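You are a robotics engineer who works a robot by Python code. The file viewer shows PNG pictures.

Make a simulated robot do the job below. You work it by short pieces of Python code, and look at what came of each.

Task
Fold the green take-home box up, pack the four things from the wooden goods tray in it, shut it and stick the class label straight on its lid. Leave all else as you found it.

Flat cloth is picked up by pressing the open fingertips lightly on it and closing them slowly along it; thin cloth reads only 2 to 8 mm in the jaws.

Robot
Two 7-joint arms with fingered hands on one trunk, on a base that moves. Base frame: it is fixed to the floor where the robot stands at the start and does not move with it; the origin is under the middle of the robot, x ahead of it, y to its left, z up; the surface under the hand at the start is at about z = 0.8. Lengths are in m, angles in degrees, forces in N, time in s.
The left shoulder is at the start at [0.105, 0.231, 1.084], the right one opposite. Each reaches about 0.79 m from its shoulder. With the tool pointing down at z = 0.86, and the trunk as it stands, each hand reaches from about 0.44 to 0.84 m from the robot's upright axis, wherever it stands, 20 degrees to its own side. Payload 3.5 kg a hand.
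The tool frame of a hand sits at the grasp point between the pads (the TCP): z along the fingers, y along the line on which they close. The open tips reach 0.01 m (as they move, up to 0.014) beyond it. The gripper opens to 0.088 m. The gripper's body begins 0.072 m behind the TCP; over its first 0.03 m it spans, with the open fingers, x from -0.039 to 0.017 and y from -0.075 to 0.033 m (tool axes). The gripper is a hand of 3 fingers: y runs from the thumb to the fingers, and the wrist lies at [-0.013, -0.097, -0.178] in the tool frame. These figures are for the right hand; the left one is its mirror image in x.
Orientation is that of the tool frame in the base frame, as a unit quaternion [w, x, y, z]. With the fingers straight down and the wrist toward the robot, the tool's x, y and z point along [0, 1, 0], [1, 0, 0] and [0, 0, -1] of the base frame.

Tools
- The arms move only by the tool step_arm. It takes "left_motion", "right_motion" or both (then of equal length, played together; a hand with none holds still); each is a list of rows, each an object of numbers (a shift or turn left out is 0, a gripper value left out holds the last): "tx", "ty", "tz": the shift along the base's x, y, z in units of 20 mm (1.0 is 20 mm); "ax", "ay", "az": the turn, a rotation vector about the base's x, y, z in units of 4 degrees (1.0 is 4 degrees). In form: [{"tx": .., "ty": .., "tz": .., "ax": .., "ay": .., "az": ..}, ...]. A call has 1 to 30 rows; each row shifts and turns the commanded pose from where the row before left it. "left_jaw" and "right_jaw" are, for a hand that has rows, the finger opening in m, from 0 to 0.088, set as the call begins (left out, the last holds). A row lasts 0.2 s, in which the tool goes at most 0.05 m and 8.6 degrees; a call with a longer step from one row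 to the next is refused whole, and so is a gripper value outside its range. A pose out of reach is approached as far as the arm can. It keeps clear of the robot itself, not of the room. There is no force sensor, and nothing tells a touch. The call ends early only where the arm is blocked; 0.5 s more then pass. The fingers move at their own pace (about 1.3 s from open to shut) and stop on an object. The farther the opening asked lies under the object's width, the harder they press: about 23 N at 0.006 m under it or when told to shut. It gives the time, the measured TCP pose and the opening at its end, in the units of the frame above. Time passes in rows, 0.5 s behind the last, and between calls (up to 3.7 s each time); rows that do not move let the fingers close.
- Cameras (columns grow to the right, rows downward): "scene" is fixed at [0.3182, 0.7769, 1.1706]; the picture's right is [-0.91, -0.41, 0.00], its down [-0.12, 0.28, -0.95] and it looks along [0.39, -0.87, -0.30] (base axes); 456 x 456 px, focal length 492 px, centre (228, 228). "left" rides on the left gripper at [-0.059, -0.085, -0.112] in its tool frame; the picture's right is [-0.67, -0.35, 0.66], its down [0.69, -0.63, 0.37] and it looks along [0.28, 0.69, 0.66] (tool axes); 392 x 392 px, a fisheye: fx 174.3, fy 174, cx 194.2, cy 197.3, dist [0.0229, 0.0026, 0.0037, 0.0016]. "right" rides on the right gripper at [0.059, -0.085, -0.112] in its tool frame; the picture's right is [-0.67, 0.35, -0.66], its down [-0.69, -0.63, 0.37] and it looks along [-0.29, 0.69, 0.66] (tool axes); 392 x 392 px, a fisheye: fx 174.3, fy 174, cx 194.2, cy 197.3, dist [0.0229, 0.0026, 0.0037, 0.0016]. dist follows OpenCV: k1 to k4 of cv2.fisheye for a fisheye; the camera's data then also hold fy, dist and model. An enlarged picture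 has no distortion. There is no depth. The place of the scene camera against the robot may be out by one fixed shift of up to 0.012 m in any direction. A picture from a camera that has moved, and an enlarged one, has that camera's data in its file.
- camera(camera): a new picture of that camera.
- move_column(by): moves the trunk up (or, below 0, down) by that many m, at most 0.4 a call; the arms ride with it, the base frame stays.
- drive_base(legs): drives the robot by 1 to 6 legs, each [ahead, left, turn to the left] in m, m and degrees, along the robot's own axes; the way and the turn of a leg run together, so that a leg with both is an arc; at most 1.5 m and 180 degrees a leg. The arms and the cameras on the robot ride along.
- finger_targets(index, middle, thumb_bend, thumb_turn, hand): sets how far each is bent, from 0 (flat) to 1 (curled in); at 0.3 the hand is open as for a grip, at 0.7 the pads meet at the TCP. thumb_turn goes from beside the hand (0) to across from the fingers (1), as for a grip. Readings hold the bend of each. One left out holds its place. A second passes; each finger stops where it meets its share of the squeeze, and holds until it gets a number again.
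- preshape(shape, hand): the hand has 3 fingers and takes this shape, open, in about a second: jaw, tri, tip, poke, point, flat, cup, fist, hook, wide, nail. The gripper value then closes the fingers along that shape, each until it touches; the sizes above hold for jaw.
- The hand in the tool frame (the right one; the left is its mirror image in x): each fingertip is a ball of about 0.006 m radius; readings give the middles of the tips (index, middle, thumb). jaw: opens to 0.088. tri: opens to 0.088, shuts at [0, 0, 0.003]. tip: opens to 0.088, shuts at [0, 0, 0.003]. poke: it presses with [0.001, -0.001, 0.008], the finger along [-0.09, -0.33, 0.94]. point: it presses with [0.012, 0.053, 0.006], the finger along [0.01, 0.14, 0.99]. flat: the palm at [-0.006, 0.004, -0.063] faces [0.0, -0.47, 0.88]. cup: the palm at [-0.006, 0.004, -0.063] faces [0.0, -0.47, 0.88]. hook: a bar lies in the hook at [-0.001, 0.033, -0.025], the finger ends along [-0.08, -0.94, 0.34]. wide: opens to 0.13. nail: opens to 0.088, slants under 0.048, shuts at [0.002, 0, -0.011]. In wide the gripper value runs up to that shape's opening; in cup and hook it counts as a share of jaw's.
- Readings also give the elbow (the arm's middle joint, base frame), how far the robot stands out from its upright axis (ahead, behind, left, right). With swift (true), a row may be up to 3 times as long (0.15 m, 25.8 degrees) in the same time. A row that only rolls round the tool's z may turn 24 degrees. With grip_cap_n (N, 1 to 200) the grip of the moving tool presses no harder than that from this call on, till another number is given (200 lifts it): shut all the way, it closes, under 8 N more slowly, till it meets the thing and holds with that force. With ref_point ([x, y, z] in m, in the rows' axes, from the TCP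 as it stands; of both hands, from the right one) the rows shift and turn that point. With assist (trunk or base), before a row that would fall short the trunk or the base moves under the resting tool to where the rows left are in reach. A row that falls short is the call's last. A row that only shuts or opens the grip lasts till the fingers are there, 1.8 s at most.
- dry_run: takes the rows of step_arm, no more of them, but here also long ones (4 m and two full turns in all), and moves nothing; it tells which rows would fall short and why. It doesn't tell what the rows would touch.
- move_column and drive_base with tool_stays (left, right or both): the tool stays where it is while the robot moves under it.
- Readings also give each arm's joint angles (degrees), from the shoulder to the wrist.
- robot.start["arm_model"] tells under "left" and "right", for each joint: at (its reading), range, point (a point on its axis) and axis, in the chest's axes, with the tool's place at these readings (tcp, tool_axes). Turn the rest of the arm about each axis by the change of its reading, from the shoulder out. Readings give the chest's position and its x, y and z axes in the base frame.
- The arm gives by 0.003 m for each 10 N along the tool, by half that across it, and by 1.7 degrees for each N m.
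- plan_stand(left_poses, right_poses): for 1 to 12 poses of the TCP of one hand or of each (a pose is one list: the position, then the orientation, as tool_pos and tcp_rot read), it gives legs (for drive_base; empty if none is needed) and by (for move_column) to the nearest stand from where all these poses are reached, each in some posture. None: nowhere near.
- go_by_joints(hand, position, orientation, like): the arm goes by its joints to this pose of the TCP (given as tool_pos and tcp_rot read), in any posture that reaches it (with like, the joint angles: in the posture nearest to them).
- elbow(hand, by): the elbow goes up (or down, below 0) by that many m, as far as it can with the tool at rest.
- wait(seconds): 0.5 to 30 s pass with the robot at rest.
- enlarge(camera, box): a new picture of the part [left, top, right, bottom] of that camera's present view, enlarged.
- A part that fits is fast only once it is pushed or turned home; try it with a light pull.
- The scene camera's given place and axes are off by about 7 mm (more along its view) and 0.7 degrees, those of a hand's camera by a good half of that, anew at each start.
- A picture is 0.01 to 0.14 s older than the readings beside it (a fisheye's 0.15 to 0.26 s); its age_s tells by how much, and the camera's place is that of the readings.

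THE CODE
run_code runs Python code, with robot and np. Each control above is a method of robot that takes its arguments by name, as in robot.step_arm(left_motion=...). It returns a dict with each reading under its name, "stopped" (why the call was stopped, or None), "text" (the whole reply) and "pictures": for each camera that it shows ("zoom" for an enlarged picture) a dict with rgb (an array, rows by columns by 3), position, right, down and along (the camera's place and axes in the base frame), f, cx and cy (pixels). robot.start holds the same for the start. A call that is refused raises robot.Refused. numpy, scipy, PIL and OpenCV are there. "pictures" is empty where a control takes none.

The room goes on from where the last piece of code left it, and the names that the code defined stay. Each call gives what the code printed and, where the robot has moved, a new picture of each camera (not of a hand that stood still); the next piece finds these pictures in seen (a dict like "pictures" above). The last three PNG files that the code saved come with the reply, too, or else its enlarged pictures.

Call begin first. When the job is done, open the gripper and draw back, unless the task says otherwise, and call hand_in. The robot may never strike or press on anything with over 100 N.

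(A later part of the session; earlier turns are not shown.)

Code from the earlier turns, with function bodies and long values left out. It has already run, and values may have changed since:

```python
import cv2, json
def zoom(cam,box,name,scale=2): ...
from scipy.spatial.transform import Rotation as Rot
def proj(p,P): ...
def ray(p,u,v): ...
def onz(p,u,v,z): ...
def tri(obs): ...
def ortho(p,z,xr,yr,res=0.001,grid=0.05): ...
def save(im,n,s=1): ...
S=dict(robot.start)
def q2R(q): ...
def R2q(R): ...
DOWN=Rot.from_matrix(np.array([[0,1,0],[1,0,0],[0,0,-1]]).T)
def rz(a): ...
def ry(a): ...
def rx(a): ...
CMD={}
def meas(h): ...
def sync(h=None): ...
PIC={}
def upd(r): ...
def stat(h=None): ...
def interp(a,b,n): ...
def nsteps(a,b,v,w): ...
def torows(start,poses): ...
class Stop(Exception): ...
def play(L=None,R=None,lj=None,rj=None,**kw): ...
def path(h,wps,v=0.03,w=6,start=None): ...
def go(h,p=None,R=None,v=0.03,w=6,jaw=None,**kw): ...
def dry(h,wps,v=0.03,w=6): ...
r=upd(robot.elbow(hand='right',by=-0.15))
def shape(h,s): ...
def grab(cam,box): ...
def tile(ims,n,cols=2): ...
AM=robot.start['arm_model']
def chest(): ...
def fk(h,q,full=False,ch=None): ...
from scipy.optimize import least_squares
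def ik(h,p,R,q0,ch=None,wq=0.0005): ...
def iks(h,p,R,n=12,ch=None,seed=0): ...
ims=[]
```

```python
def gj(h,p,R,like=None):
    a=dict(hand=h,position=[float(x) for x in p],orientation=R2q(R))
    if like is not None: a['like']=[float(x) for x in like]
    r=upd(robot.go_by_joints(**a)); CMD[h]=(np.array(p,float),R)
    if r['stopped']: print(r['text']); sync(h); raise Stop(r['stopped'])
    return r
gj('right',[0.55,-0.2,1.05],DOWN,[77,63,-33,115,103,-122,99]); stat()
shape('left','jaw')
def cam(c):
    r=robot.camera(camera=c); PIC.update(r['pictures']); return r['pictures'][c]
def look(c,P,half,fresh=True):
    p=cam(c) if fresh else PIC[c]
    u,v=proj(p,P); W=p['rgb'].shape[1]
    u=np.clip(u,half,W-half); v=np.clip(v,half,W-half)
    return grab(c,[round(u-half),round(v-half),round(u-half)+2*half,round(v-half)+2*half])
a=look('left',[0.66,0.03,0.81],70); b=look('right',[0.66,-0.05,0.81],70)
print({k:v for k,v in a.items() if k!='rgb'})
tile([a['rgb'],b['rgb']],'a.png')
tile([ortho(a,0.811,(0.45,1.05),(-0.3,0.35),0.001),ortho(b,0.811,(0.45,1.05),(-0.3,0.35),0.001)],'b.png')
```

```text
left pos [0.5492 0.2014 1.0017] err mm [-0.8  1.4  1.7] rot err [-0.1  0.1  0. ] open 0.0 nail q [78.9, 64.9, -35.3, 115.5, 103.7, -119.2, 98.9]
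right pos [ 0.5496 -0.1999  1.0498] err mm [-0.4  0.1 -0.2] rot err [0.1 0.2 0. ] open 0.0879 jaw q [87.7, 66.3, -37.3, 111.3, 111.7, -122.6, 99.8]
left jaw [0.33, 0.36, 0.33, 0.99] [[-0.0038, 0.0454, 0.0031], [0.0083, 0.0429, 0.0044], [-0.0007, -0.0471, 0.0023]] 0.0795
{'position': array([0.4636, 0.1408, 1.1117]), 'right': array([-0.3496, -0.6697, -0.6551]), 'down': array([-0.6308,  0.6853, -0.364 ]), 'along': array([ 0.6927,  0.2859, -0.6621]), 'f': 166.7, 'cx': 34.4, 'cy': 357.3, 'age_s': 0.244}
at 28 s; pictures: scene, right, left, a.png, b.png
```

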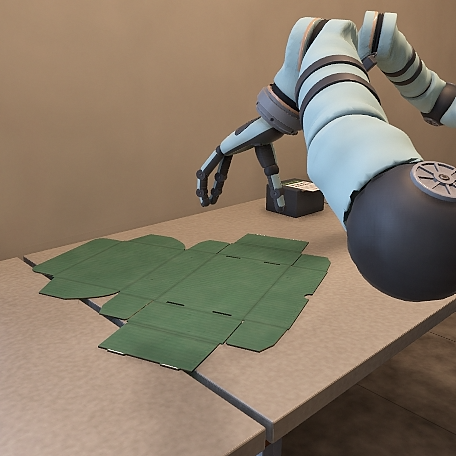

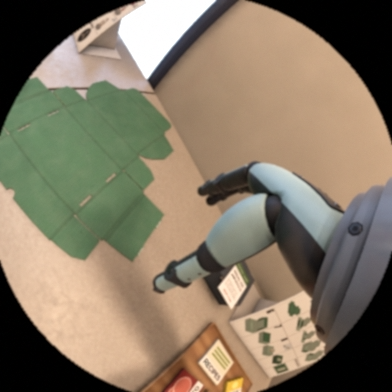

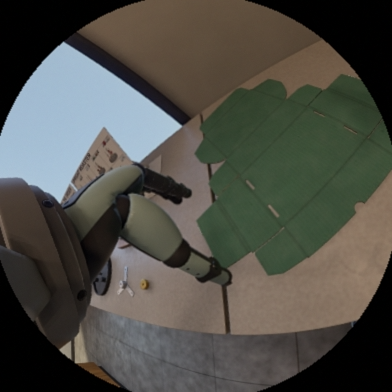

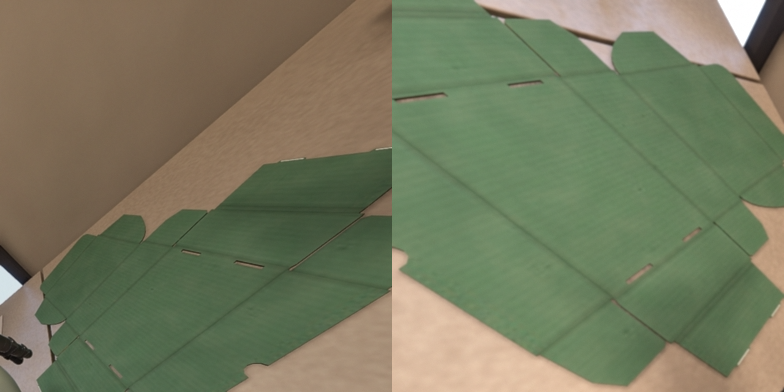

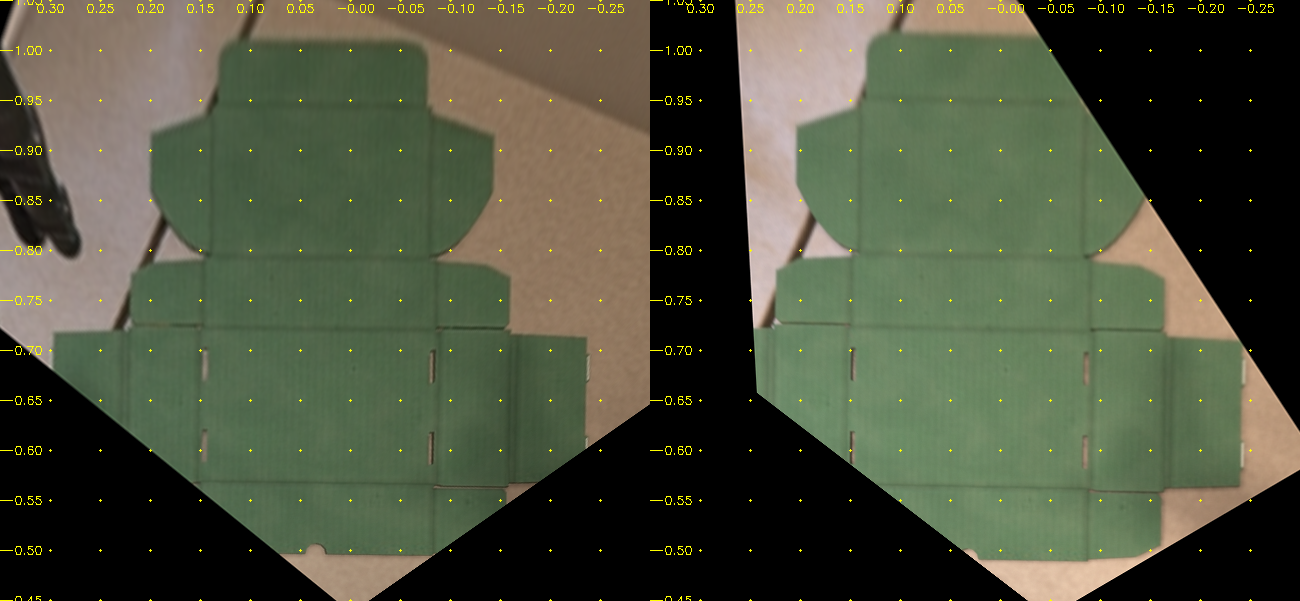

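```python
tiles=[]
for bx in [[20,215,130,325],[110,215,220,325],[200,215,310,325],[230,240,340,350],[90,280,200,390],[180,280,290,390]]:
    tiles.append(grab('scene',bx))
def mosaic(tl,z,xr,yr,res):
    acc=None
    for t in tl:
        im=ortho(t,z,xr,yr,res,0).astype(float)
        o=dict(t); m=np.zeros_like(t['rgb']); m[3:-3,3:-3]=1; o['rgb']=m
        w=(ortho(o,z,xr,yr,res,0)>0).astype(float)
        acc=(im*w,w) if acc is None else (acc[0]+im*w,acc[1]+w)
    return (acc[0]/np.maximum(acc[1],1e-6)).astype(np.uint8)
M=mosaic(tiles,0.811,(0.47,1.05),(-0.27,0.33),0.0005)
save(M,'a.png')
```

```text
at 33 s; pictures: a.png
```

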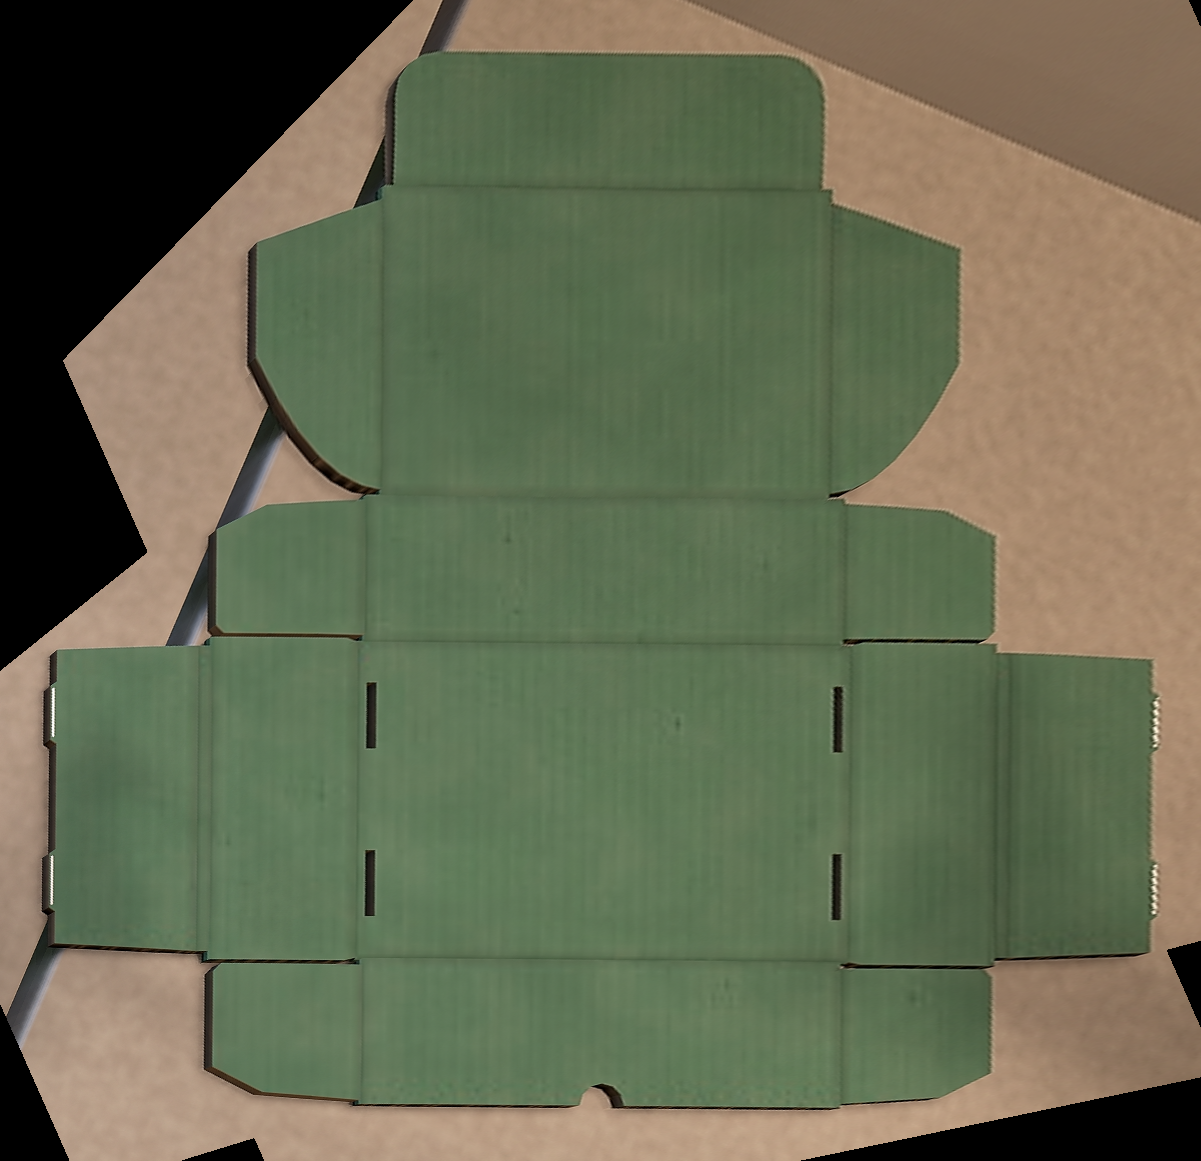

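```python
VIEWS=[]
def snapview(h):
    robot.wait(seconds=0.5)
    p=dict(cam(h)); p['cam']=h; p['tool']=meas(h); VIEWS.append(p); return p
snapview('left'); snapview('right')
for pl,Rl,pr,Rr in [([0.55,0.22,0.93],rz(-30)*DOWN,[0.55,-0.18,0.93],rz(30)*DOWN),
                    ([0.62,0.2,0.95],rz(-75)*DOWN,[0.62,-0.15,0.95],rz(75)*DOWN),
                    ([0.5,0.25,1.05],rz(-40)*ry(15)*DOWN,[0.5,-0.2,1.05],rz(40)*ry(15)*DOWN),
                    ([0.55,0.2,0.92],rz(-20)*ry(-25)*DOWN,[0.55,-0.15,0.92],rz(20)*ry(-25)*DOWN)]:
    play(L=path('left',[(pl,Rl)]),R=path('right',[(pr,Rr)])); stat()
    snapview('left'); snapview('right')
tile([v['rgb'] for v in VIEWS],'a.png',4)
```

```text
left pos [0.5481 0.223  0.9312] err mm [-1.9  3.   1.2] rot err [-0.1  0.1 -0.3] open 0.0814 jaw q [56.6, 62.2, -19.0, 113.1, 99.4, -99.3, 49.3]
right pos [ 0.5511 -0.1803  0.9286] err mm [ 1.1 -0.3 -1.4] rot err [ 0.1  0.1 -0.2] open 0.0879 jaw q [61.2, 56.5, -23.6, 113.6, 95.8, -102.7, 56.3]
left pos [0.6192 0.2018 0.9519] err mm [-0.8  1.8  1.9] rot err [-0.2  0.1 -0.2] open 0.0814 jaw q [74.6, 47.1, -20.8, 73.3, 125.5, -114.5, -4.0]
right pos [ 0.6201 -0.1488  0.9508] err mm [0.1 1.2 0.8] rot err [0.2 0.3 0.2] open 0.0879 jaw q [77.0, 42.0, -23.3, 74.2, 120.9, -111.6, -0.3]
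left pos [0.4969 0.251  1.0529] err mm [-3.1  1.   2.9] rot err [-0.  -0.  -0.1] open 0.0814 jaw q [85.0, 76.2, -34.0, 104.3, 139.1, -119.3, 51.3]
right pos [ 0.5006 -0.1996  1.0505] err mm [0.6 0.4 0.5] rot err [ 0. -0.  0.] open 0.0879 jaw q [90.5, 69.4, -38.7, 105.0, 136.4, -119.2, 58.6]
left pos [0.547  0.2023 0.9218] err mm [-3.   2.3  1.8] rot err [-0.3  0.2 -0.2] open 0.0814 jaw q [38.0, 58.2, -13.2, 129.5, 60.1, -76.4, 57.6]
right pos [ 0.5498 -0.1494  0.9186] err mm [-0.2  0.6 -1.4] rot err [0.1 0.2 0.1] open 0.0879 jaw q [47.2, 53.7, -24.2, 129.6, 54.8, -83.2, 67.7]
at 59 s; pictures: scene, right, left, a.png
```

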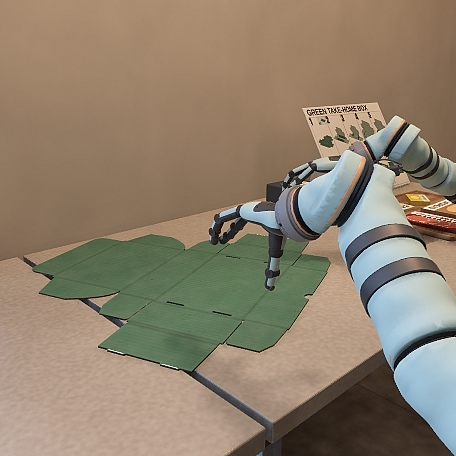

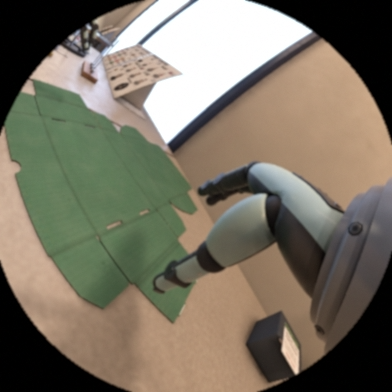

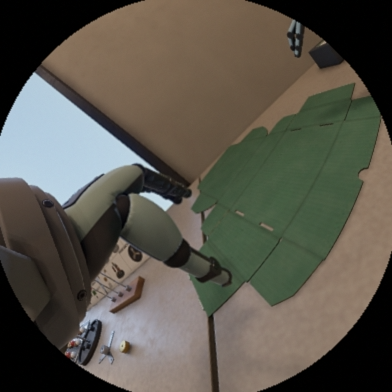

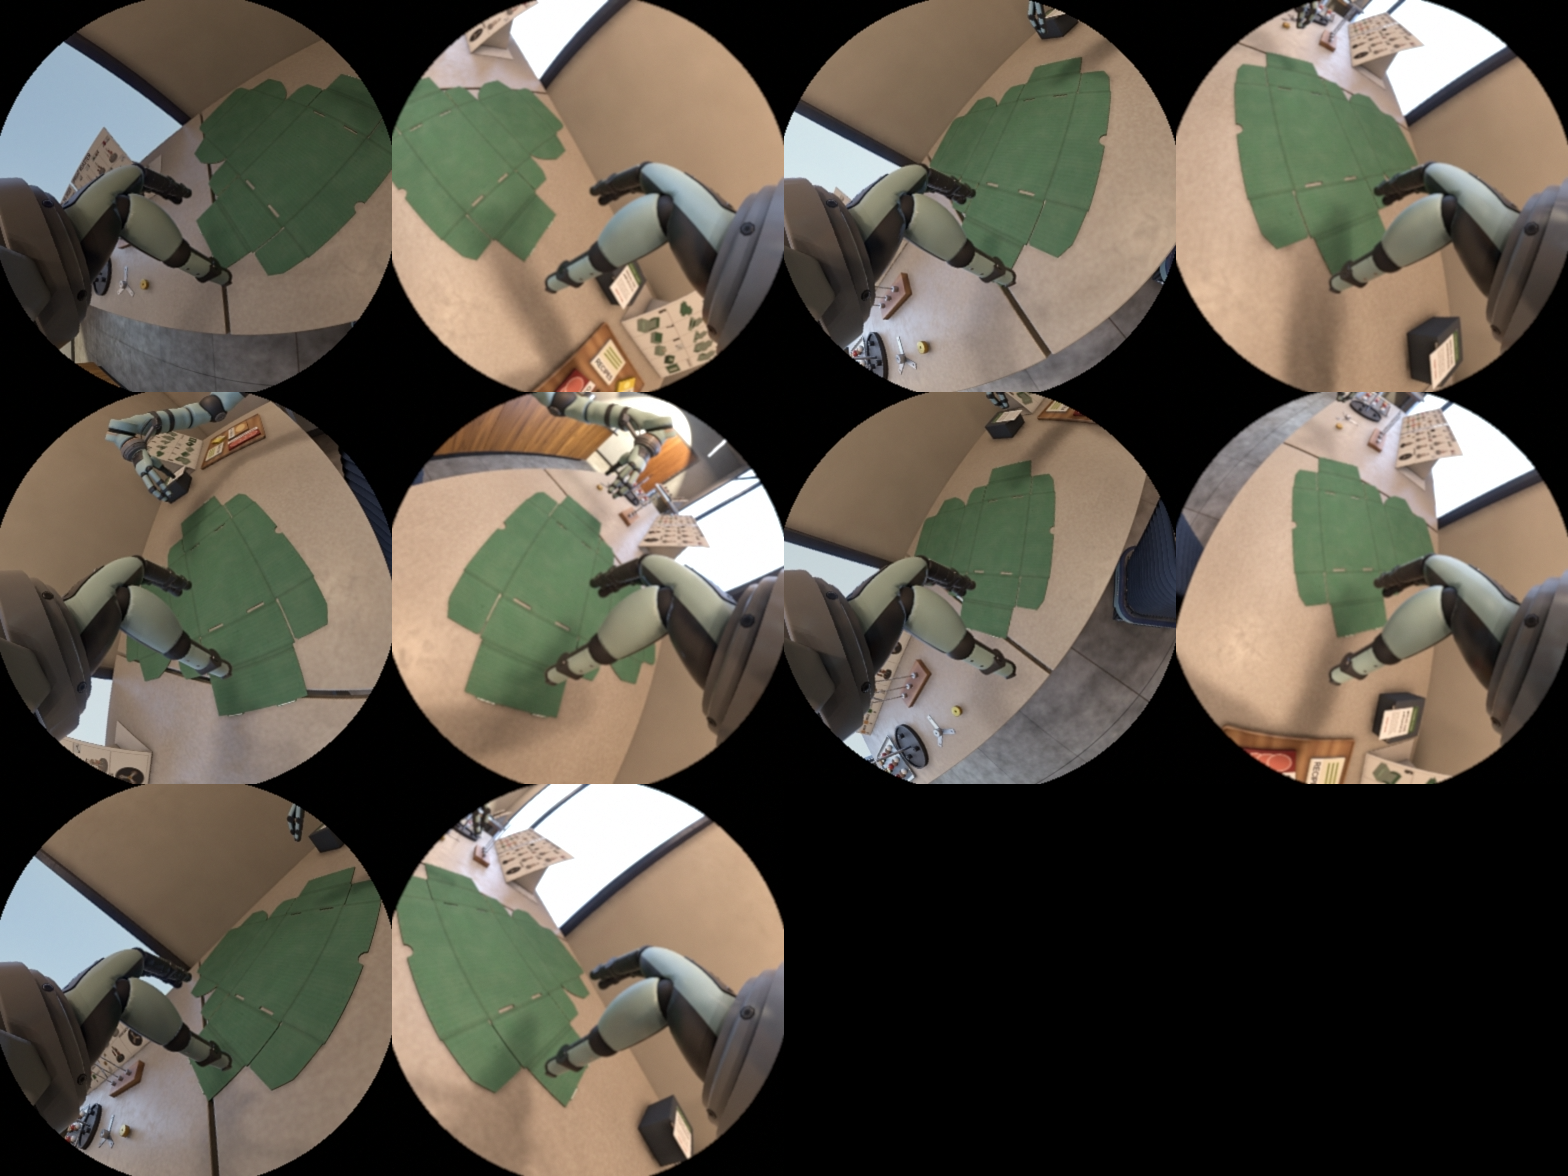

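```python
Rp=[(839,1104),(843,1100),(940,1096),(991,1072),(991,975),(983,968),(849,965),(994,963),(994,958),(1149,951),(1153,660),(997,652),(996,645),(994,631),(995,537),(947,511),(845,504),(845,499),(833,495),(960,363),(961,250),(833,204),(832,190),(824,189),(824,90),(788,56)]
Lp=[(358,1100),(357,1096),(262,1091),(212,1067),(213,970),(221,963),(359,959),(208,958),(207,952),(54,943),(57,651),(205,645),(210,639),(216,626),(217,529),(266,505),(361,500),(363,494),(380,490),(255,357),(257,243),(382,201),(384,185),(394,185),(395,88),(432,53)]
def loc(p):
    v=np.array([-(p[1]-801)/2,-(p[0]-604)/2]); c,s=np.cos(np.radians(.5)),np.sin(np.radians(.5)); return np.array([c*v[0]-s*v[1],s*v[0]+c*v[1]])
for a,b in zip(Rp,Lp): print(np.round(loc(a),1),np.round(loc(b),1))
```

```text
[-150.5 -118.8] [-150.6  121.7]
[-148.5 -120.8] [-148.6  122.2]
[-146.  -169.3] [-146.5  169.7]
[-133.8 -194.7] [-134.7  194.8]
[ -85.3 -194.3] [-86.2 194.8]
[ -81.8 -190.2] [-82.7 190.8]
[ -80.9 -123.2] [-80.1 121.8]
[ -79.3 -195.7] [-80.2 197.3]
[ -76.8 -195.7] [-77.2 197.8]
[ -72.6 -273.1] [-73.4 274.4]
[  72.9 -273.9] [ 72.6 274.1]
[  76.2 -195.8] [ 76.3 200.2]
[  79.7 -195.3] [ 79.3 197.7]
[  86.7 -194.3] [ 85.8 194.8]
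[ 133.7 -194.3] [134.3 194.7]
[ 146.5 -170.2] [146.5 170.3]
[ 149.5 -119.2] [149.4 122.8]
[ 152.  -119.2] [152.4 121.8]
[ 154.  -113.2] [154.5 113.4]
[ 220.5 -176.1] [220.5 176.4]
[ 277.  -176.1] [277.5 175.9]
[ 299.5 -111.9] [299.  113.6]
[ 306.5 -111.3] [307.  112.7]
[ 306.9 -107.3] [307.1 107.7]
[ 356.4 -106.9] [355.6 107.6]
[373.3 -88.7] [373.2  89.3]
at 59 s; pictures: none, as the robot has not moved
```

```python
# panels in blank frame (mm): name:(parent, hinge point, outward direction, polygon)
def mir(P,s): return [(a,b*s) for a,b in P]
ear=[(148.6,120),(146.4,170),(134.2,194.6),(86,194.6),(82.2,190.6),(82,120)]
dust=[(154.2,112.5),(157.5,124),(167,137),(180,149.5),(198,163),(220.5,176.2),(277.2,176),(299.3,112.5)]
PAN={'base':(None,None,None,[(-79,-122.5),(-79,122.5),(79,122.5),(79,-122.5)]),
 'front':('base',(-79,0),(-1,0),[(-79,-120),(-150.5,-120),(-150.5,-10),(-143,-7),(-140.5,0),(-143,7),(-150.5,10),(-150.5,120),(-79,120)]),
 'back':('base',(79,0),(1,0),[(79,-120),(152.2,-120),(152.2,120),(79,120)]),
 'lid':('back',(152.2,0),(1,0),[(152.2,-112.5),(307,-112.5),(307,112.5),(152.2,112.5)]),
 'tuck':('lid',(307,0),(1,0),[(307,-107.3),(356,-107.3),(368,-102),(373.3,-89),(373.3,89),(368,102),(356,107.3),(307,107.3)])}
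for n,s in (('L',1),('R',-1)):
    PAN['fe'+n]=('front',(0,120*s),(0,s),mir([(-a,b) for a,b in ear],s))
    PAN['be'+n]=('back',(0,120*s),(0,s),mir(ear,s))
    PAN['side'+n]=('base',(0,122.5*s),(0,s),mir([(-79.5,122.5),(-79.5,195.7),(79.5,195.7),(79.5,122.5)],s))
    PAN['spine'+n]=('side'+n,(0,195.7*s),(0,s),mir([(-76.5,195.7),(-76.5,202.2),(76.5,202.2),(76.5,195.7)],s))
    PAN['inner'+n]=('spine'+n,(0,202.2*s),(0,s),mir([(-76.3,202.2),(-72.8,274),(-57,274),(-55,277.5),(-29,277.5),(-27,274),(27,274),(29,277.5),(55,277.5),(57,274),(72.8,274),(76.3,202.2)],s))
    PAN['dust'+n]=('lid',(0,112.5*s),(0,s),mir(dust,s))
BOX=dict(x=0.6495,y=0.028,z=0.811,yaw=-0.5,pitch=0,roll=0)
ANG={k:0. for k in PAN}
def pT(n,ang=None,box=None):
    ang=ang or ANG; box=box or BOX
    if n=='base':
        return (rz(box['yaw'])*ry(box.get('pitch',0))*rx(box.get('roll',0))).as_matrix(),np.array([box['x'],box['y'],box['z']])
    par,h,d,_=PAN[n]; R,t=pT(par,ang,box)
    h=np.array([h[0],h[1],-1.5])/1000; ax=np.cross([d[0],d[1],0],[0,0,1.])
    Ri=Rot.from_rotvec(ax*np.radians(ang[n])).as_matrix()
    return R@Ri,R@(h-Ri@h)+t
def pP(n,P,ang=None,box=None):
    R,t=pT(n,ang,box); P=np.array(P,float)
    if P.shape[-1]==2: P=np.concatenate([P,np.zeros(P.shape[:-1]+(1,))],-1)
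    return P/1000@R.T+t
CORR={k:np.zeros(6) for k in ('scene','left','right')}
def fix(p,c,corr=None):
    k=(corr or CORR)[c]; o=dict(p); A=np.array([p['right'],p['down'],p['along']]).T
    o['position']=np.array(p['position'])+A@k[:3]; B=A@Rot.from_rotvec(k[3:]).as_matrix()
    o['right'],o['down'],o['along']=B.T; return o
half=[(-150.5,15),(-150.5,118),None,(-148.6,123),(-146.3,169.5),(-134.3,194.6),(-87,194.6),None,(-76.3,203),(-72.8,272),None,(-24,274),(24,274),None,(72.8,272),(76.3,203),None,(87,194.6),(134.2,194.6),(146.4,170),(148,140),None,(220.5,176.2),(277.2,176),(298,116),None,(311,107.3),(356,107.3),None,(373.3,89),(373.3,0)]
segs=[(np.array(mir([a],s)[0]),np.array(mir([b],s)[0]),s) for s in (1,-1) for a,b in zip(half,half[1:]) if a and b]
EP=[];EN=[]
for a,b,s in segs:
    L=np.linalg.norm(b-a); t=(b-a)/L; nrm=np.array([-t[1],t[0]])*s
    for f in np.linspace(3,L-3,max(2,int(L/6))): EP.append(a+t*f); EN.append(nrm)
EP=np.array(EP);EN=np.array(EN)
from scipy.ndimage import map_coordinates,gaussian_filter
SV=[dict(t,cam='scene') for t in tiles]
def green(rgb):
    f=rgb.astype(float); return (f[...,1]-f[...,0])
def edges(v,rng):
    p=fix(v,v['cam']); g=gaussian_filter(green(v['rgb']),0.5); sc=B_s
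    u0=proj(p,pP('base',EP*sc)); u1=proj(p,pP('base',(EP+EN)*sc)); T=np.stack([EN[:,1],-EN[:,0]],1); u2=proj(p,pP('base',(EP+T)*sc))
    out=[]
    W=g.shape[0]
    for i in range(len(EP)):
        if not np.all((u0[i]>rng+2)&(u0[i]<W-rng-3)): continue
        if v['cam']!='scene' and np.hypot(*(u0[i]-196))>185: continue
        t=u2[i]-u0[i]; t/=np.linalg.norm(t); n=np.array([-t[1],t[0]]); n*=np.sign(n@(u1[i]-u0[i]))
        s=np.arange(-rng,rng+.01,.25); q=u0[i]+s[:,None]*n; val=map_coordinates(g,[q[:,1],q[:,0]],order=1)
        if val[0]<15 or val[-1]>-12: continue
        cp=pP('base',EP[i]); facing=(p['position']-cp)[:2]@EN[i]>0
        mid=(val[0]+val[-1])/2 if not facing else val[0]/2-3
        k=np.argmax(val<mid); ss=s[k-1]+.25*(val[k-1]-mid)/(val[k-1]-val[k])
        out.append((i,u0[i]+ss*n,n))
    return out
B_s=1.0
allv=VIEWS+SV
def unpack(x):
    return dict(x=x[0],y=x[1],z=x[2],yaw=x[3]),x[4],{'scene':x[5:11],'left':x[11:17],'right':x[17:23]}
x=np.r_[BOX['x'],BOX['y'],BOX['z'],BOX['yaw'],1,np.zeros(18)]
for it,rng in enumerate([6,5,4,3]):
    E=[edges(v,rng*(2 if v['cam']=='scene' else 1)) for v in allv]
    def res(x):
        b,sc,c=unpack(x); r=[]
        for v,e in zip(allv,E):
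            if not e: continue
            I=[k[0] for k in e]; U=np.array([k[1] for k in e]); N=np.array([k[2] for k in e])
            r.append(np.sum((proj(fix(v,v['cam'],c),pP('base',EP[I]*sc,box=b))-U)*N,1)*(0.4 if v['cam']=='scene' else 1))
        pr=np.r_[c['scene'][:3]/0.007,c['scene'][3:]/0.012,c['left'][:3]/0.003,c['left'][3:]/0.007,c['right'][:3]/0.003,c['right'][3:]/0.007]
        return np.r_[np.concatenate(r),pr*1.0]
    s=least_squares(res,x,loss='soft_l1',f_scale=0.5,x_scale=np.r_[.001,.001,.001,.1,.002,np.ones(18)*.002]); x=s.x
    b,B_s,c=unpack(x); BOX.update(b); CORR.update(c)
    print([len(e) for e in E],np.std(s.fun),np.median(abs(s.fun)),np.round(x[:5],4))
for k in CORR: print(k,np.round(CORR[k][:3]*1000,1),np.round(np.degrees(CORR[k][3:]),2))
```

```text
[75, 164, 165, 127, 162, 143, 169, 181, 102, 83, 61, 34, 44, 69, 26, 28] 0.41597627566941187 0.21459901565432266 [ 0.6454  0.0286  0.8016 -0.7346  0.9929]
[83, 177, 172, 165, 169, 177, 174, 188, 112, 160, 61, 35, 46, 69, 27, 28] 0.4223480018809501 0.2255323401886339 [ 0.6452  0.0293  0.8    -0.6032  0.9921]
[78, 177, 174, 163, 169, 180, 176, 188, 110, 163, 60, 35, 51, 73, 26, 28] 0.4086367772300313 0.21619750634782758 [ 0.6452  0.0293  0.8    -0.6035  0.9921]
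[61, 176, 170, 161, 161, 175, 162, 188, 95, 153, 57, 35, 52, 69, 16, 21] 0.3787282504999359 0.19694972720690365 [ 0.6452  0.0293  0.7999 -0.6154  0.9922]
scene [-1.6 16.4 11. ] [0.22 0.29 0.03]
left [4.1 2.2 0.5] [-0.3   0.05  0.03]
right [-2.9  4.4 10. ] [ 0.09  0.01 -0.36]
at 59 s; pictures: none, as the robot has not moved
```

```python
def tips(h):
    p,R=meas(h); return p+R.apply(np.array(S[h+'_fingertips']))
sync()
play(L=path('left',[([0.5,0.25,1.0],rz(-30)*DOWN)]),R=path('right',[([0.47,-0.15,0.88],rz(20)*DOWN)]))
shape('right','nail'); play(R=[CMD['right']]*4,rj=0.03); sync('right')
go('right',[0.47,-0.15,0.825],rz(20)*DOWN,v=0.02); stat('right')
for z in np.arange(0.820,0.785,-0.002):
    go('right',[0.47,-0.15,z]); t=tips('right'); p,_=meas('right')
    print(round(z,4),np.round(p,4),np.round(t[:,2],4),S['right_fingertips'][0],S['right_fingertips'][2],S['right_opening'])
    if min(t[0,2],t[2,2])-(z+0.012)>0.0035: break
a=look('right',meas('right')[0],40); b=look('scene',meas('right')[0],30); tile([a['rgb'],b['rgb']],'a.png')
```

```text
right nail [0.3, 0.9, 0.33, 0.97] [[0.0008, 0.0491, 0.0018], [-0.0075, -0.0031, -0.0345], [0.0006, -0.0493, 0.0014]] 0.087
right pos [ 0.47   -0.1514  0.8256] err mm [ 0.  -1.4  0.6] rot err [ 0.   0.4 -0. ] open 0.0299 nail q [47.8, 55.5, -34.9, 132.1, 73.3, -101.4, 79.9]
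0.82 [ 0.4708 -0.151   0.8216] [0.8322 0.8601 0.8328] [0.0016, 0.021, -0.0107] [0.0016, -0.0211, -0.0111] 0.0299
0.818 [ 0.4688 -0.1499  0.8192] [0.8298 0.8577 0.8304] [0.0016, 0.021, -0.0107] [0.0016, -0.0211, -0.0111] 0.0299
0.816 [ 0.4687 -0.1498  0.8184] [0.829  0.8569 0.8296] [0.0016, 0.021, -0.0107] [0.0016, -0.0211, -0.0111] 0.0299
0.814 [ 0.4678 -0.1509  0.8153] [0.8259 0.8538 0.8265] [0.0016, 0.021, -0.0107] [0.0016, -0.0211, -0.0111] 0.0299
0.812 [ 0.4683 -0.1485  0.8134] [0.824  0.8519 0.8246] [0.0016, 0.021, -0.0107] [0.0016, -0.0211, -0.0111] 0.0299
0.81 [ 0.4681 -0.1511  0.8122] [0.8228 0.8507 0.8234] [0.0016, 0.021, -0.0107] [0.0016, -0.0211, -0.0111] 0.0299
0.808 [ 0.4708 -0.1501  0.8095] [0.8201 0.848  0.8207] [0.0016, 0.021, -0.0107] [0.0016, -0.0211, -0.0111] 0.0299
0.806 [ 0.4704 -0.1502  0.8079] [0.8185 0.8464 0.8191] [0.0016, 0.021, -0.0107] [0.0016, -0.0211, -0.0111] 0.0299
0.804 [ 0.4688 -0.1513  0.8057] [0.8163 0.8442 0.8169] [0.0016, 0.021, -0.0107] [0.0016, -0.0211, -0.0111] 0.0299
0.802 [ 0.4694 -0.1504  0.8035] [0.8141 0.842  0.8147] [0.0016, 0.021, -0.0107] [0.0016, -0.0211, -0.0111] 0.0299
0.8 [ 0.4678 -0.1502  0.7998] [0.8104 0.8383 0.811 ] [0.0016, 0.021, -0.0107] [0.0016, -0.0211, -0.0111] 0.0299
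0.798 [ 0.469  -0.1508  0.7987] [0.8093 0.8372 0.8099] [0.0016, 0.021, -0.0107] [0.0016, -0.0211, -0.0111] 0.0299
0.796 [ 0.4696 -0.1494  0.7978] [0.8084 0.8363 0.809 ] [0.0016, 0.021, -0.0107] [0.0016, -0.0211, -0.0111] 0.0299
0.794 [ 0.4688 -0.1503  0.7949] [0.8055 0.8334 0.8061] [0.0016, 0.021, -0.0107] [0.0016, -0.0211, -0.0111] 0.0303
0.792 [ 0.469  -0.1502  0.7948] [0.8055 0.8333 0.8059] [0.0016, 0.021, -0.0107] [0.0016, -0.0211, -0.0111] 0.0297
0.79 [ 0.4692 -0.1499  0.7944] [0.8051 0.8329 0.8064] [0.0016, 0.021, -0.0107] [0.0015, -0.0217, -0.012] 0.0298
0.788 [ 0.4693 -0.1498  0.7947] [0.8056 0.8332 0.8046] [0.0005, 0.0202, -0.0109] [0.0012, -0.0224, -0.0099] 0.0294
at 86 s; pictures: scene, right, left, a.png
```

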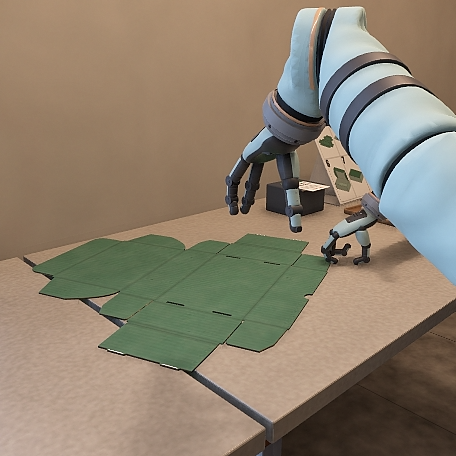

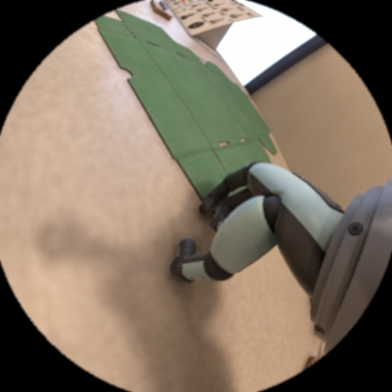

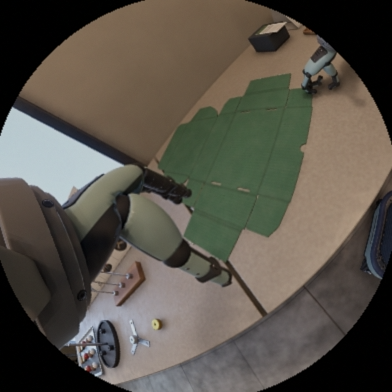

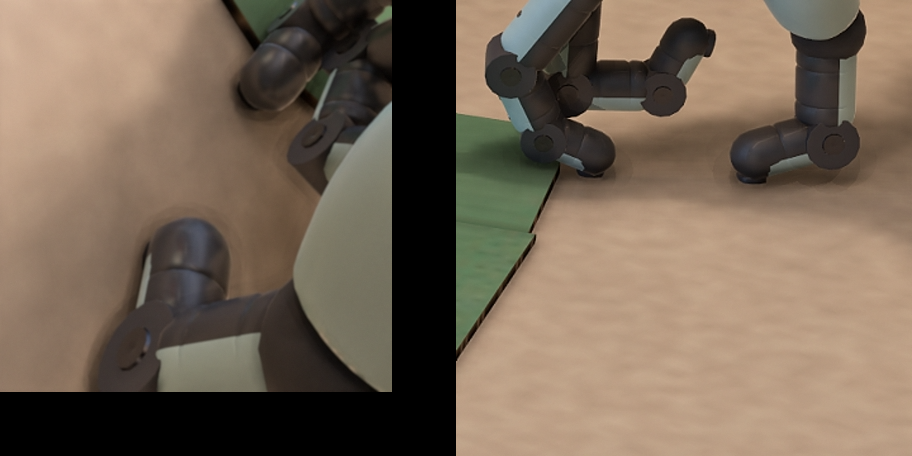

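```python
TZ=0.798
def draw(p,c,s=2,panels=True,hands=('left','right'),pts=(),ang=None,box=None):
    q=fix(p,c); im=cv2.resize(p['rgb'],None,fx=s,fy=s,interpolation=cv2.INTER_CUBIC)
    def U(P): return (proj(q,P)+0.5)*s-0.5
    if panels:
        for n in (PAN if panels is True else panels):
            poly=np.array(PAN[n][3]+PAN[n][3][:1],float)
            D=np.concatenate([np.linspace(a,b,8) for a,b in zip(poly,poly[1:])]); u=U(pP(n,D,ang,box))
            if np.all(np.isfinite(u)) and abs(u).max()<2e4: cv2.polylines(im,[np.round(u*8).astype(np.int32)],False,(255,255,0),1,cv2.LINE_AA,3)
    for h in hands:
        for t in tips(h):
            u=U(t); r=np.linalg.norm(U(t+0.006*np.array(q['right']))-u)
            if np.all(np.isfinite(u)) and abs(u).max()<1e4: cv2.circle(im,tuple(int(v) for v in np.round(u)),int(r),(255,0,0),1,cv2.LINE_AA)
    for t in pts:
        u=U(np.array(t))
        if np.all(np.isfinite(u)) and abs(u).max()<1e4: cv2.drawMarker(im,tuple(int(v) for v in np.round(u)),(0,255,255),0,10)
    return im
for k in PAN:
    par,h,d,poly=PAN[k]
    if 'SCALED' not in globals(): PAN[k]=(par,None if h is None else tuple(np.array(h)*0.993),d,[tuple(np.array(q)*0.993) for q in poly])
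SCALED=True; BOX['z']=0.8006
o1=draw(b if False else look('scene',meas('right')[0],30),'scene',1.5); o2=draw(look('right',meas('right')[0],40),'right',1.5)
o3=draw(look('scene',meas('left')[0],50),'scene',1.5); o4=draw(cam('left'),'left',1.75)
tile([o1,o2,o3,o4],'a.png')
go('right',[0.47,-0.15,0.84],v=0.01)
```

```text
at 95 s; pictures: scene, right, a.png
```

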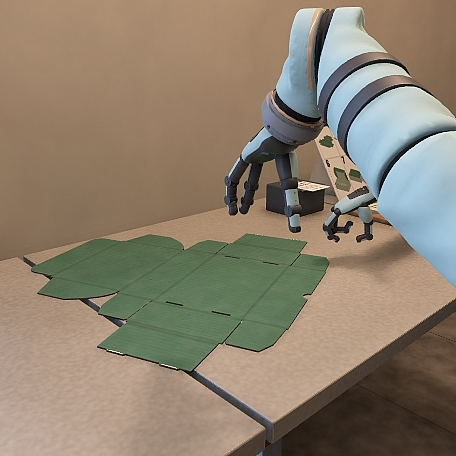

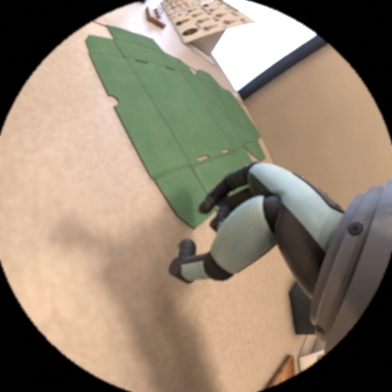

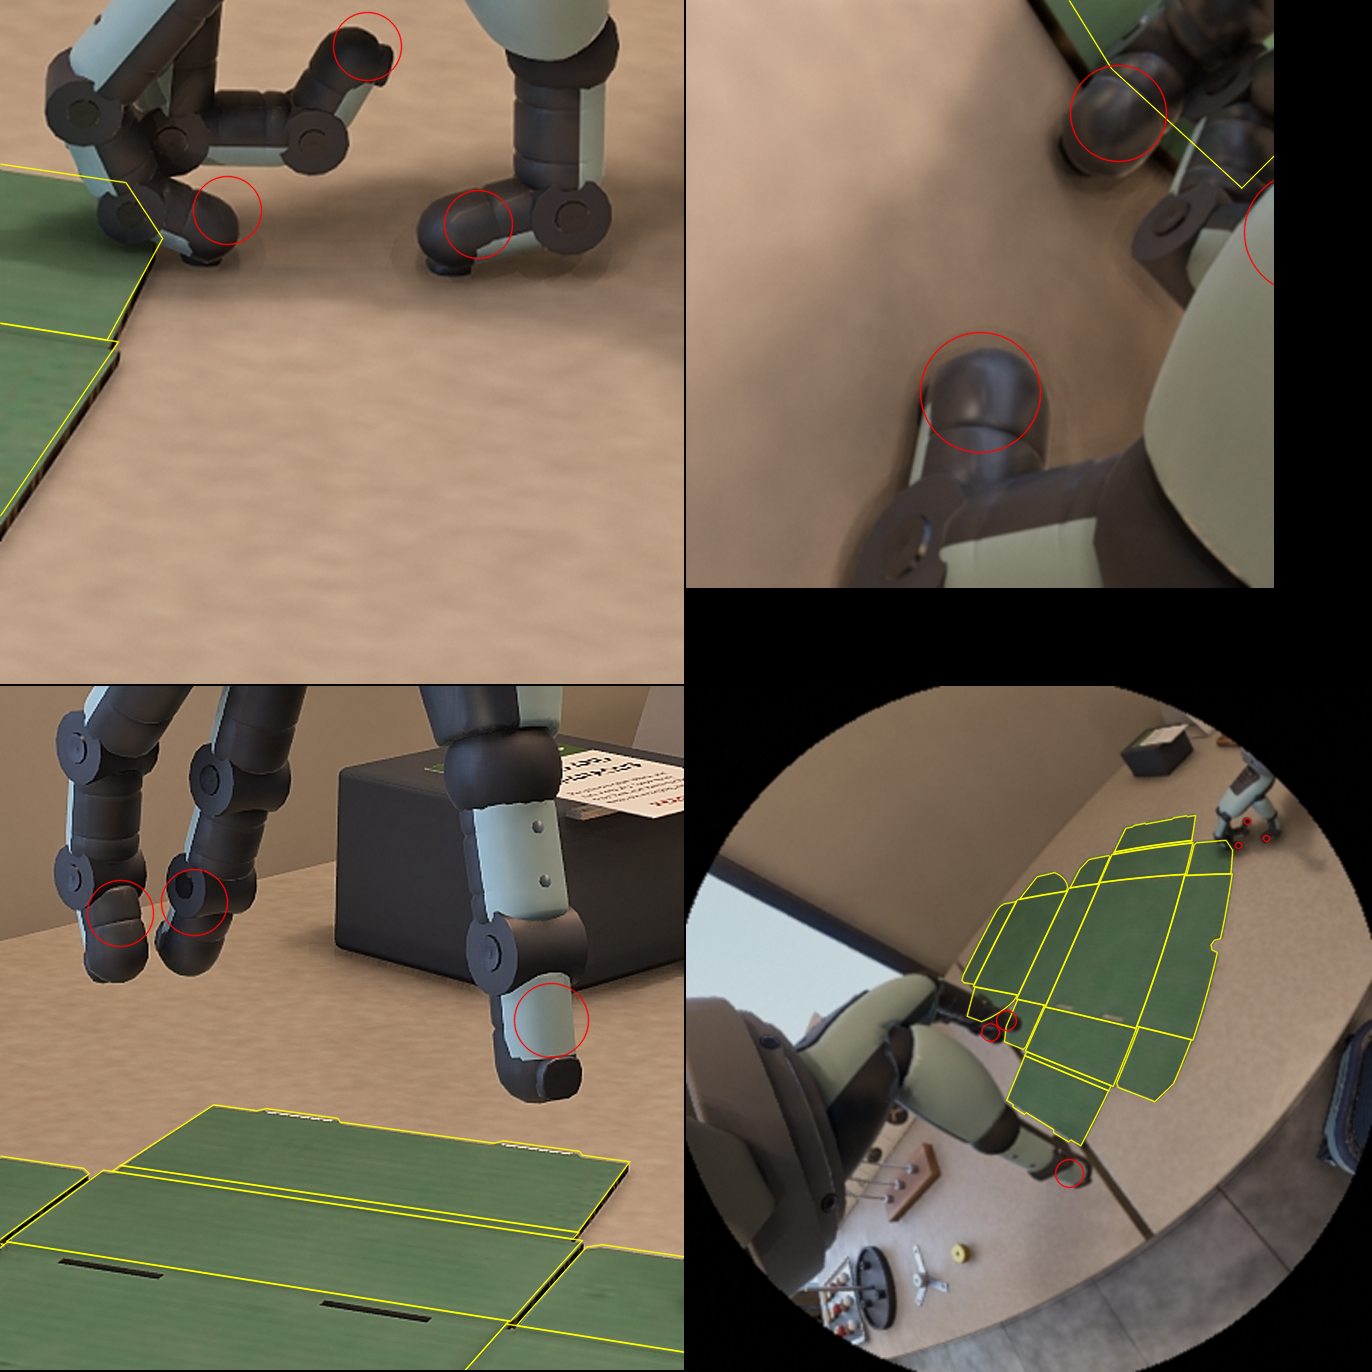

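```python
TV=[]
def tipview(c,h,half):
    t=tips(h); z=look(c,t.mean(0),half); TV.append((c,z,t)); 
    im=cv2.resize(z['rgb'],(600,600),interpolation=cv2.INTER_CUBIC)
    return np.clip(255*(im/255.)**0.7,0,255).astype(np.uint8)
ims=[tipview('scene','left',50),tipview('scene','right',25)]
go('right',[0.5,-0.15,0.9]); shape('right','jaw')
play(L=path('left',[([0.74,0.24,0.84],rz(-10)*DOWN)]),R=path('right',[([0.72,-0.15,0.97],rz(10)*DOWN)]),lj=0.05,rj=0.05)
ims+=[tipview('scene','left',34),tipview('scene','right',22),tipview('left','left',50),tipview('right','right',50)]
tile(ims,'a.png',3)
for c,z,t in TV:
    print(c,np.round((proj(fix(z,c),t)+.5)*600/z['rgb'].shape[0]).tolist())
```

```text
right jaw [0.3, 0.35, 0.34, 0.97] [[0.004, 0.0494, 0.0019], [-0.0089, 0.0441, 0.0044], [0.001, -0.0494, 0.002]] 0.0811
scene [[227.0, 195.0], [162.0, 204.0], [540.0, 298.0]]
scene [[159.0, 290.0], [312.0, 109.0], [431.0, 285.0]]
scene [[211.0, 193.0], [150.0, 227.0], [452.0, 288.0]]
scene [[138.0, 217.0], [160.0, 192.0], [545.0, 213.0]]
left [[260.0, 154.0], [210.0, 214.0], [381.0, 478.0]]
right [[326.0, 159.0], [387.0, 213.0], [200.0, 494.0]]
at 105 s; pictures: scene, right, left, a.png
```

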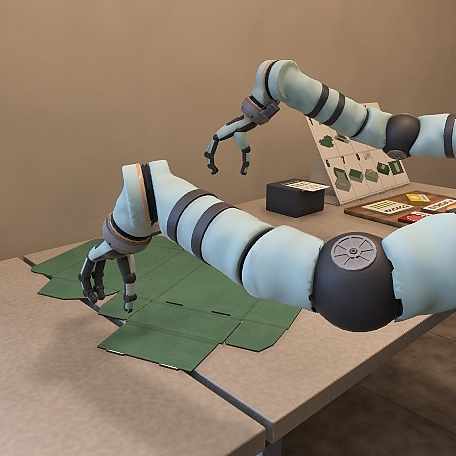

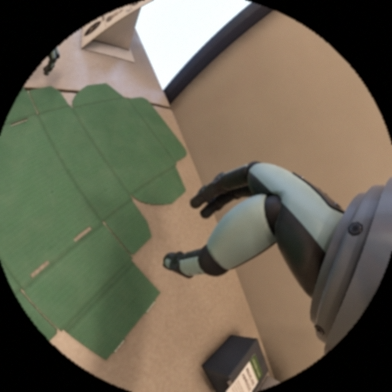

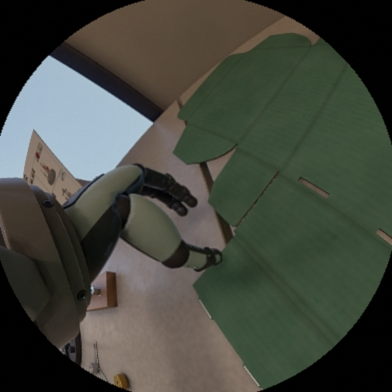

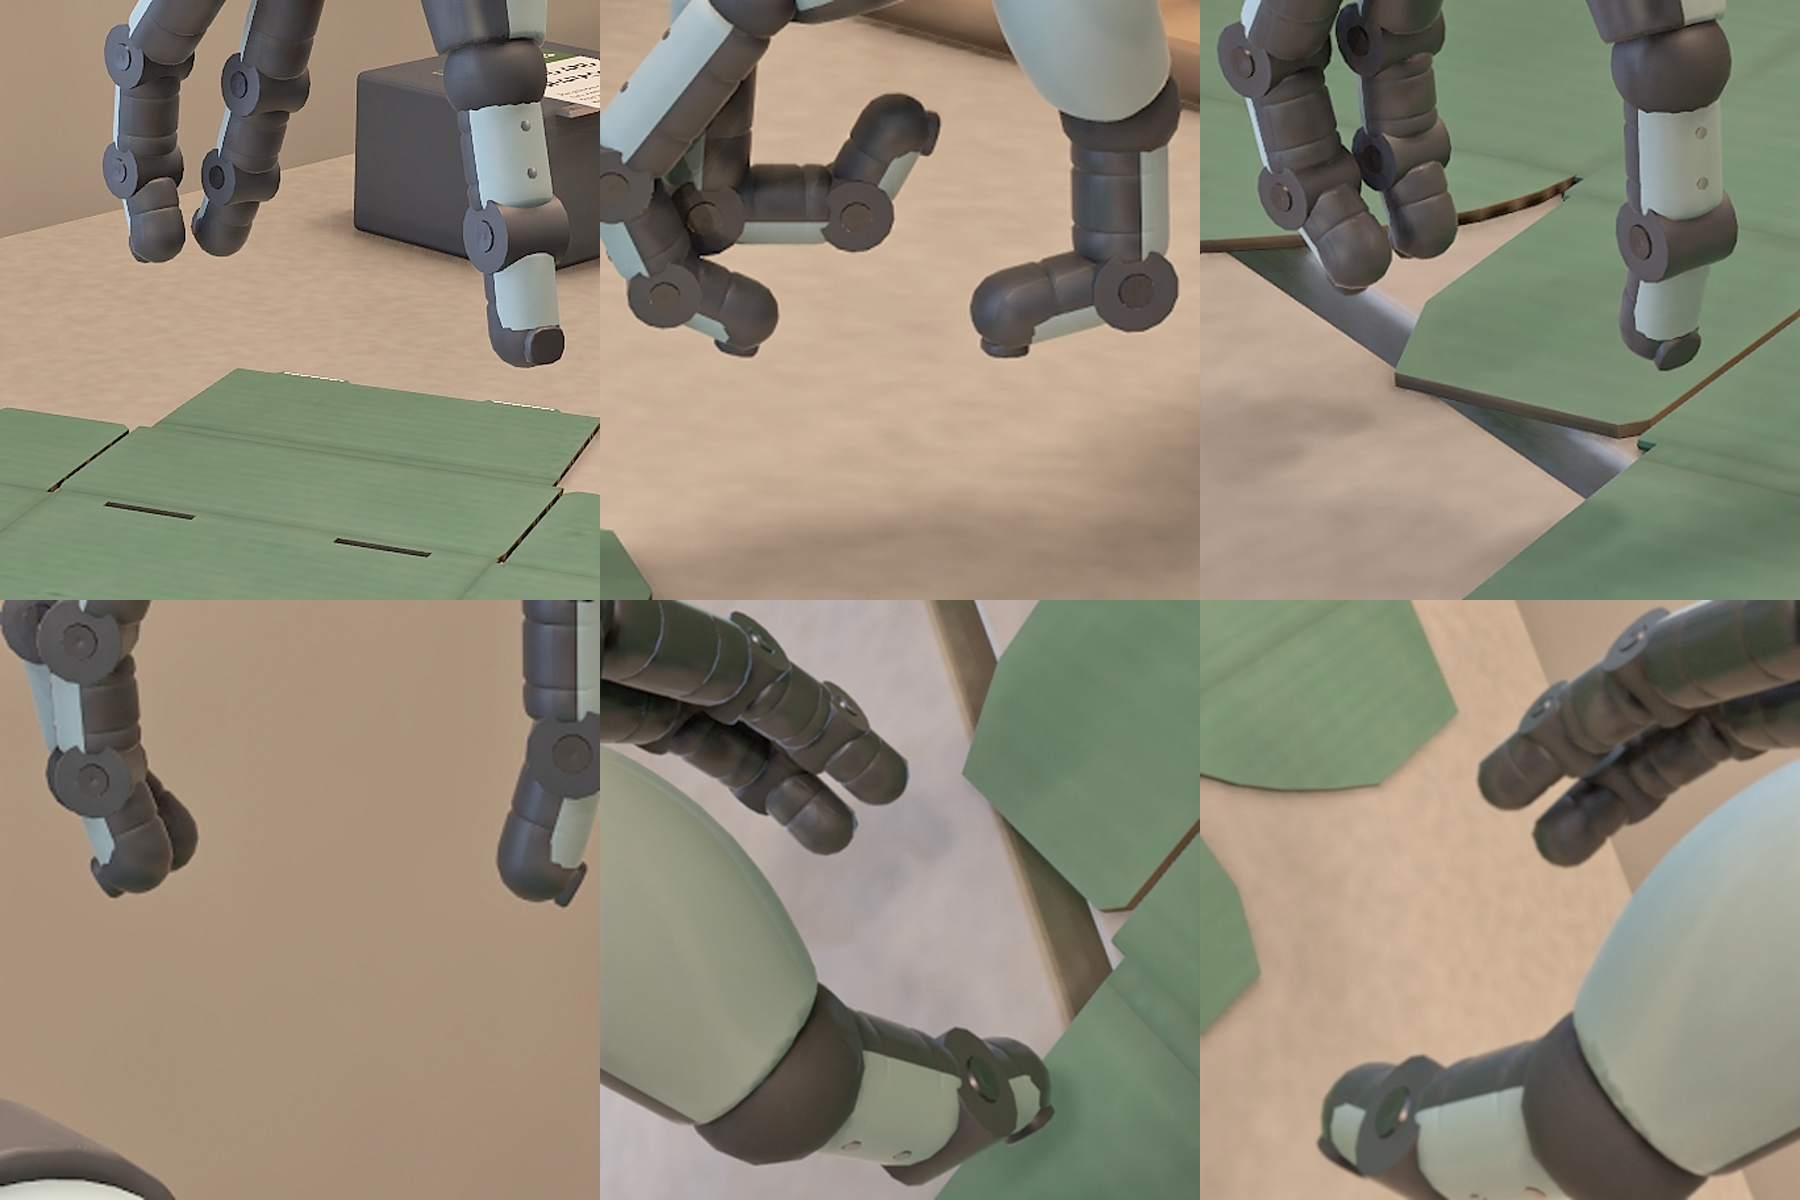

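```python
CL=[[(221,229),(157,235),(520,334)],[(146,312),(297,125),(405,306)],[(225,226),(158,254),(453,326)],[(137,261),(166,237),(531,268)],[(277,174),(225,223),(412,472)],[(310,178),(364,234),(160,503)]]
dj=[(0,-.45,.9),(0,-.45,.9),(0,.35,.93)]
DD=[(rz(-30)*DOWN).apply([(0,-.1,1),(0,-.1,1),(0,-.2,1)]),(rz(20)*DOWN).apply([(0,-.85,.5),(0,-.5,-.85),(0,.93,.3)]),(rz(-10)*DOWN).apply(dj),(rz(10)*DOWN).apply(dj),(rz(-10)*DOWN).apply(dj),(rz(10)*DOWN).apply(dj)]
x=np.r_[x[:23],0.002]
for it,rng in enumerate([4,3]):
    BOX.update(unpack(x)[0]); E=[edges(v,rng*(2 if v['cam']=='scene' else 1)) for v in allv]
    def res(x,parts=False):
        b,sc,c=unpack(x); r=[]
        for v,e in zip(allv,E):
            I=[k[0] for k in e]; U=np.array([k[1] for k in e]); N=np.array([k[2] for k in e])
            r.append(np.sum((proj(fix(v,v['cam'],c),pP('base',EP[I]*sc,box=b))-U)*N,1)*(0.4 if v['cam']=='scene' else 1))
        t=[]
        for (cn,z,T),cl,d in zip(TV,CL,DD):
            u=np.array(cl)*z['rgb'].shape[0]/600-.5; dist=np.linalg.norm(T.mean(0)-z['position'])
            t.append(((proj(fix(z,cn,c),T+x[23]*d)-u)/z['f']*dist*1000).ravel())
        if parts: return t
        pr=np.r_[c['scene'][:3]/0.008,c['scene'][3:]/0.012,c['left'][:3]/0.003,c['left'][3:]/0.007,c['right'][:3]/0.003,c['right'][3:]/0.007]
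        return np.r_[np.concatenate(r),np.concatenate(t)*2,pr*2.0,(x[2]-0.8007)/0.0005]
    s=least_squares(res,x,loss='soft_l1',f_scale=1,x_scale=np.r_[.001,.001,.001,.1,.002,np.ones(19)*.002]); x=s.x
    b,B_s,c=unpack(x); BOX.update(b); CORR.update(c)
    print(np.std(s.fun),np.median(abs(s.fun)),np.round(x[:5],4),x[23])
for t in res(x,True): print(np.round(t,1))
for k in CORR: print(k,np.round(CORR[k][:3]*1000,1),np.round(np.degrees(CORR[k][3:]),2))
```

```text
0.6392120167357548 0.24688207003744073 [ 0.645   0.0293  0.8016 -0.633   0.9924] 0.0033665671368209855
0.5982992595694913 0.21264296969584978 [ 0.6449  0.0292  0.802  -0.6596  0.9928] 0.00310414209420029
[ 0.6 -0.6  0.4  0.1  3.1  0.2]
[ 3.5  0.6  3.  -2.5 -0.1  0.1]
[-1.2 -0.3 -0.2  0.8 -1.1 -1.4]
[ 1.1 -1.2  0.  -1.5  0.5 -2.9]
[ 0.6 -0.9  1.   0.8 -2.2  0.7]
[-1.   0.   0.2 -0.6  3.7 -1.4]
scene [-0.7 11.7  8.2] [ 0.09  0.27 -0.02]
left [ 2.7  1.7 -0.7] [-0.24  0.09  0.06]
right [-1.4  2.6  7.8] [-0.03 -0.01 -0.39]
at 105 s; pictures: none, as the robot has not moved
```

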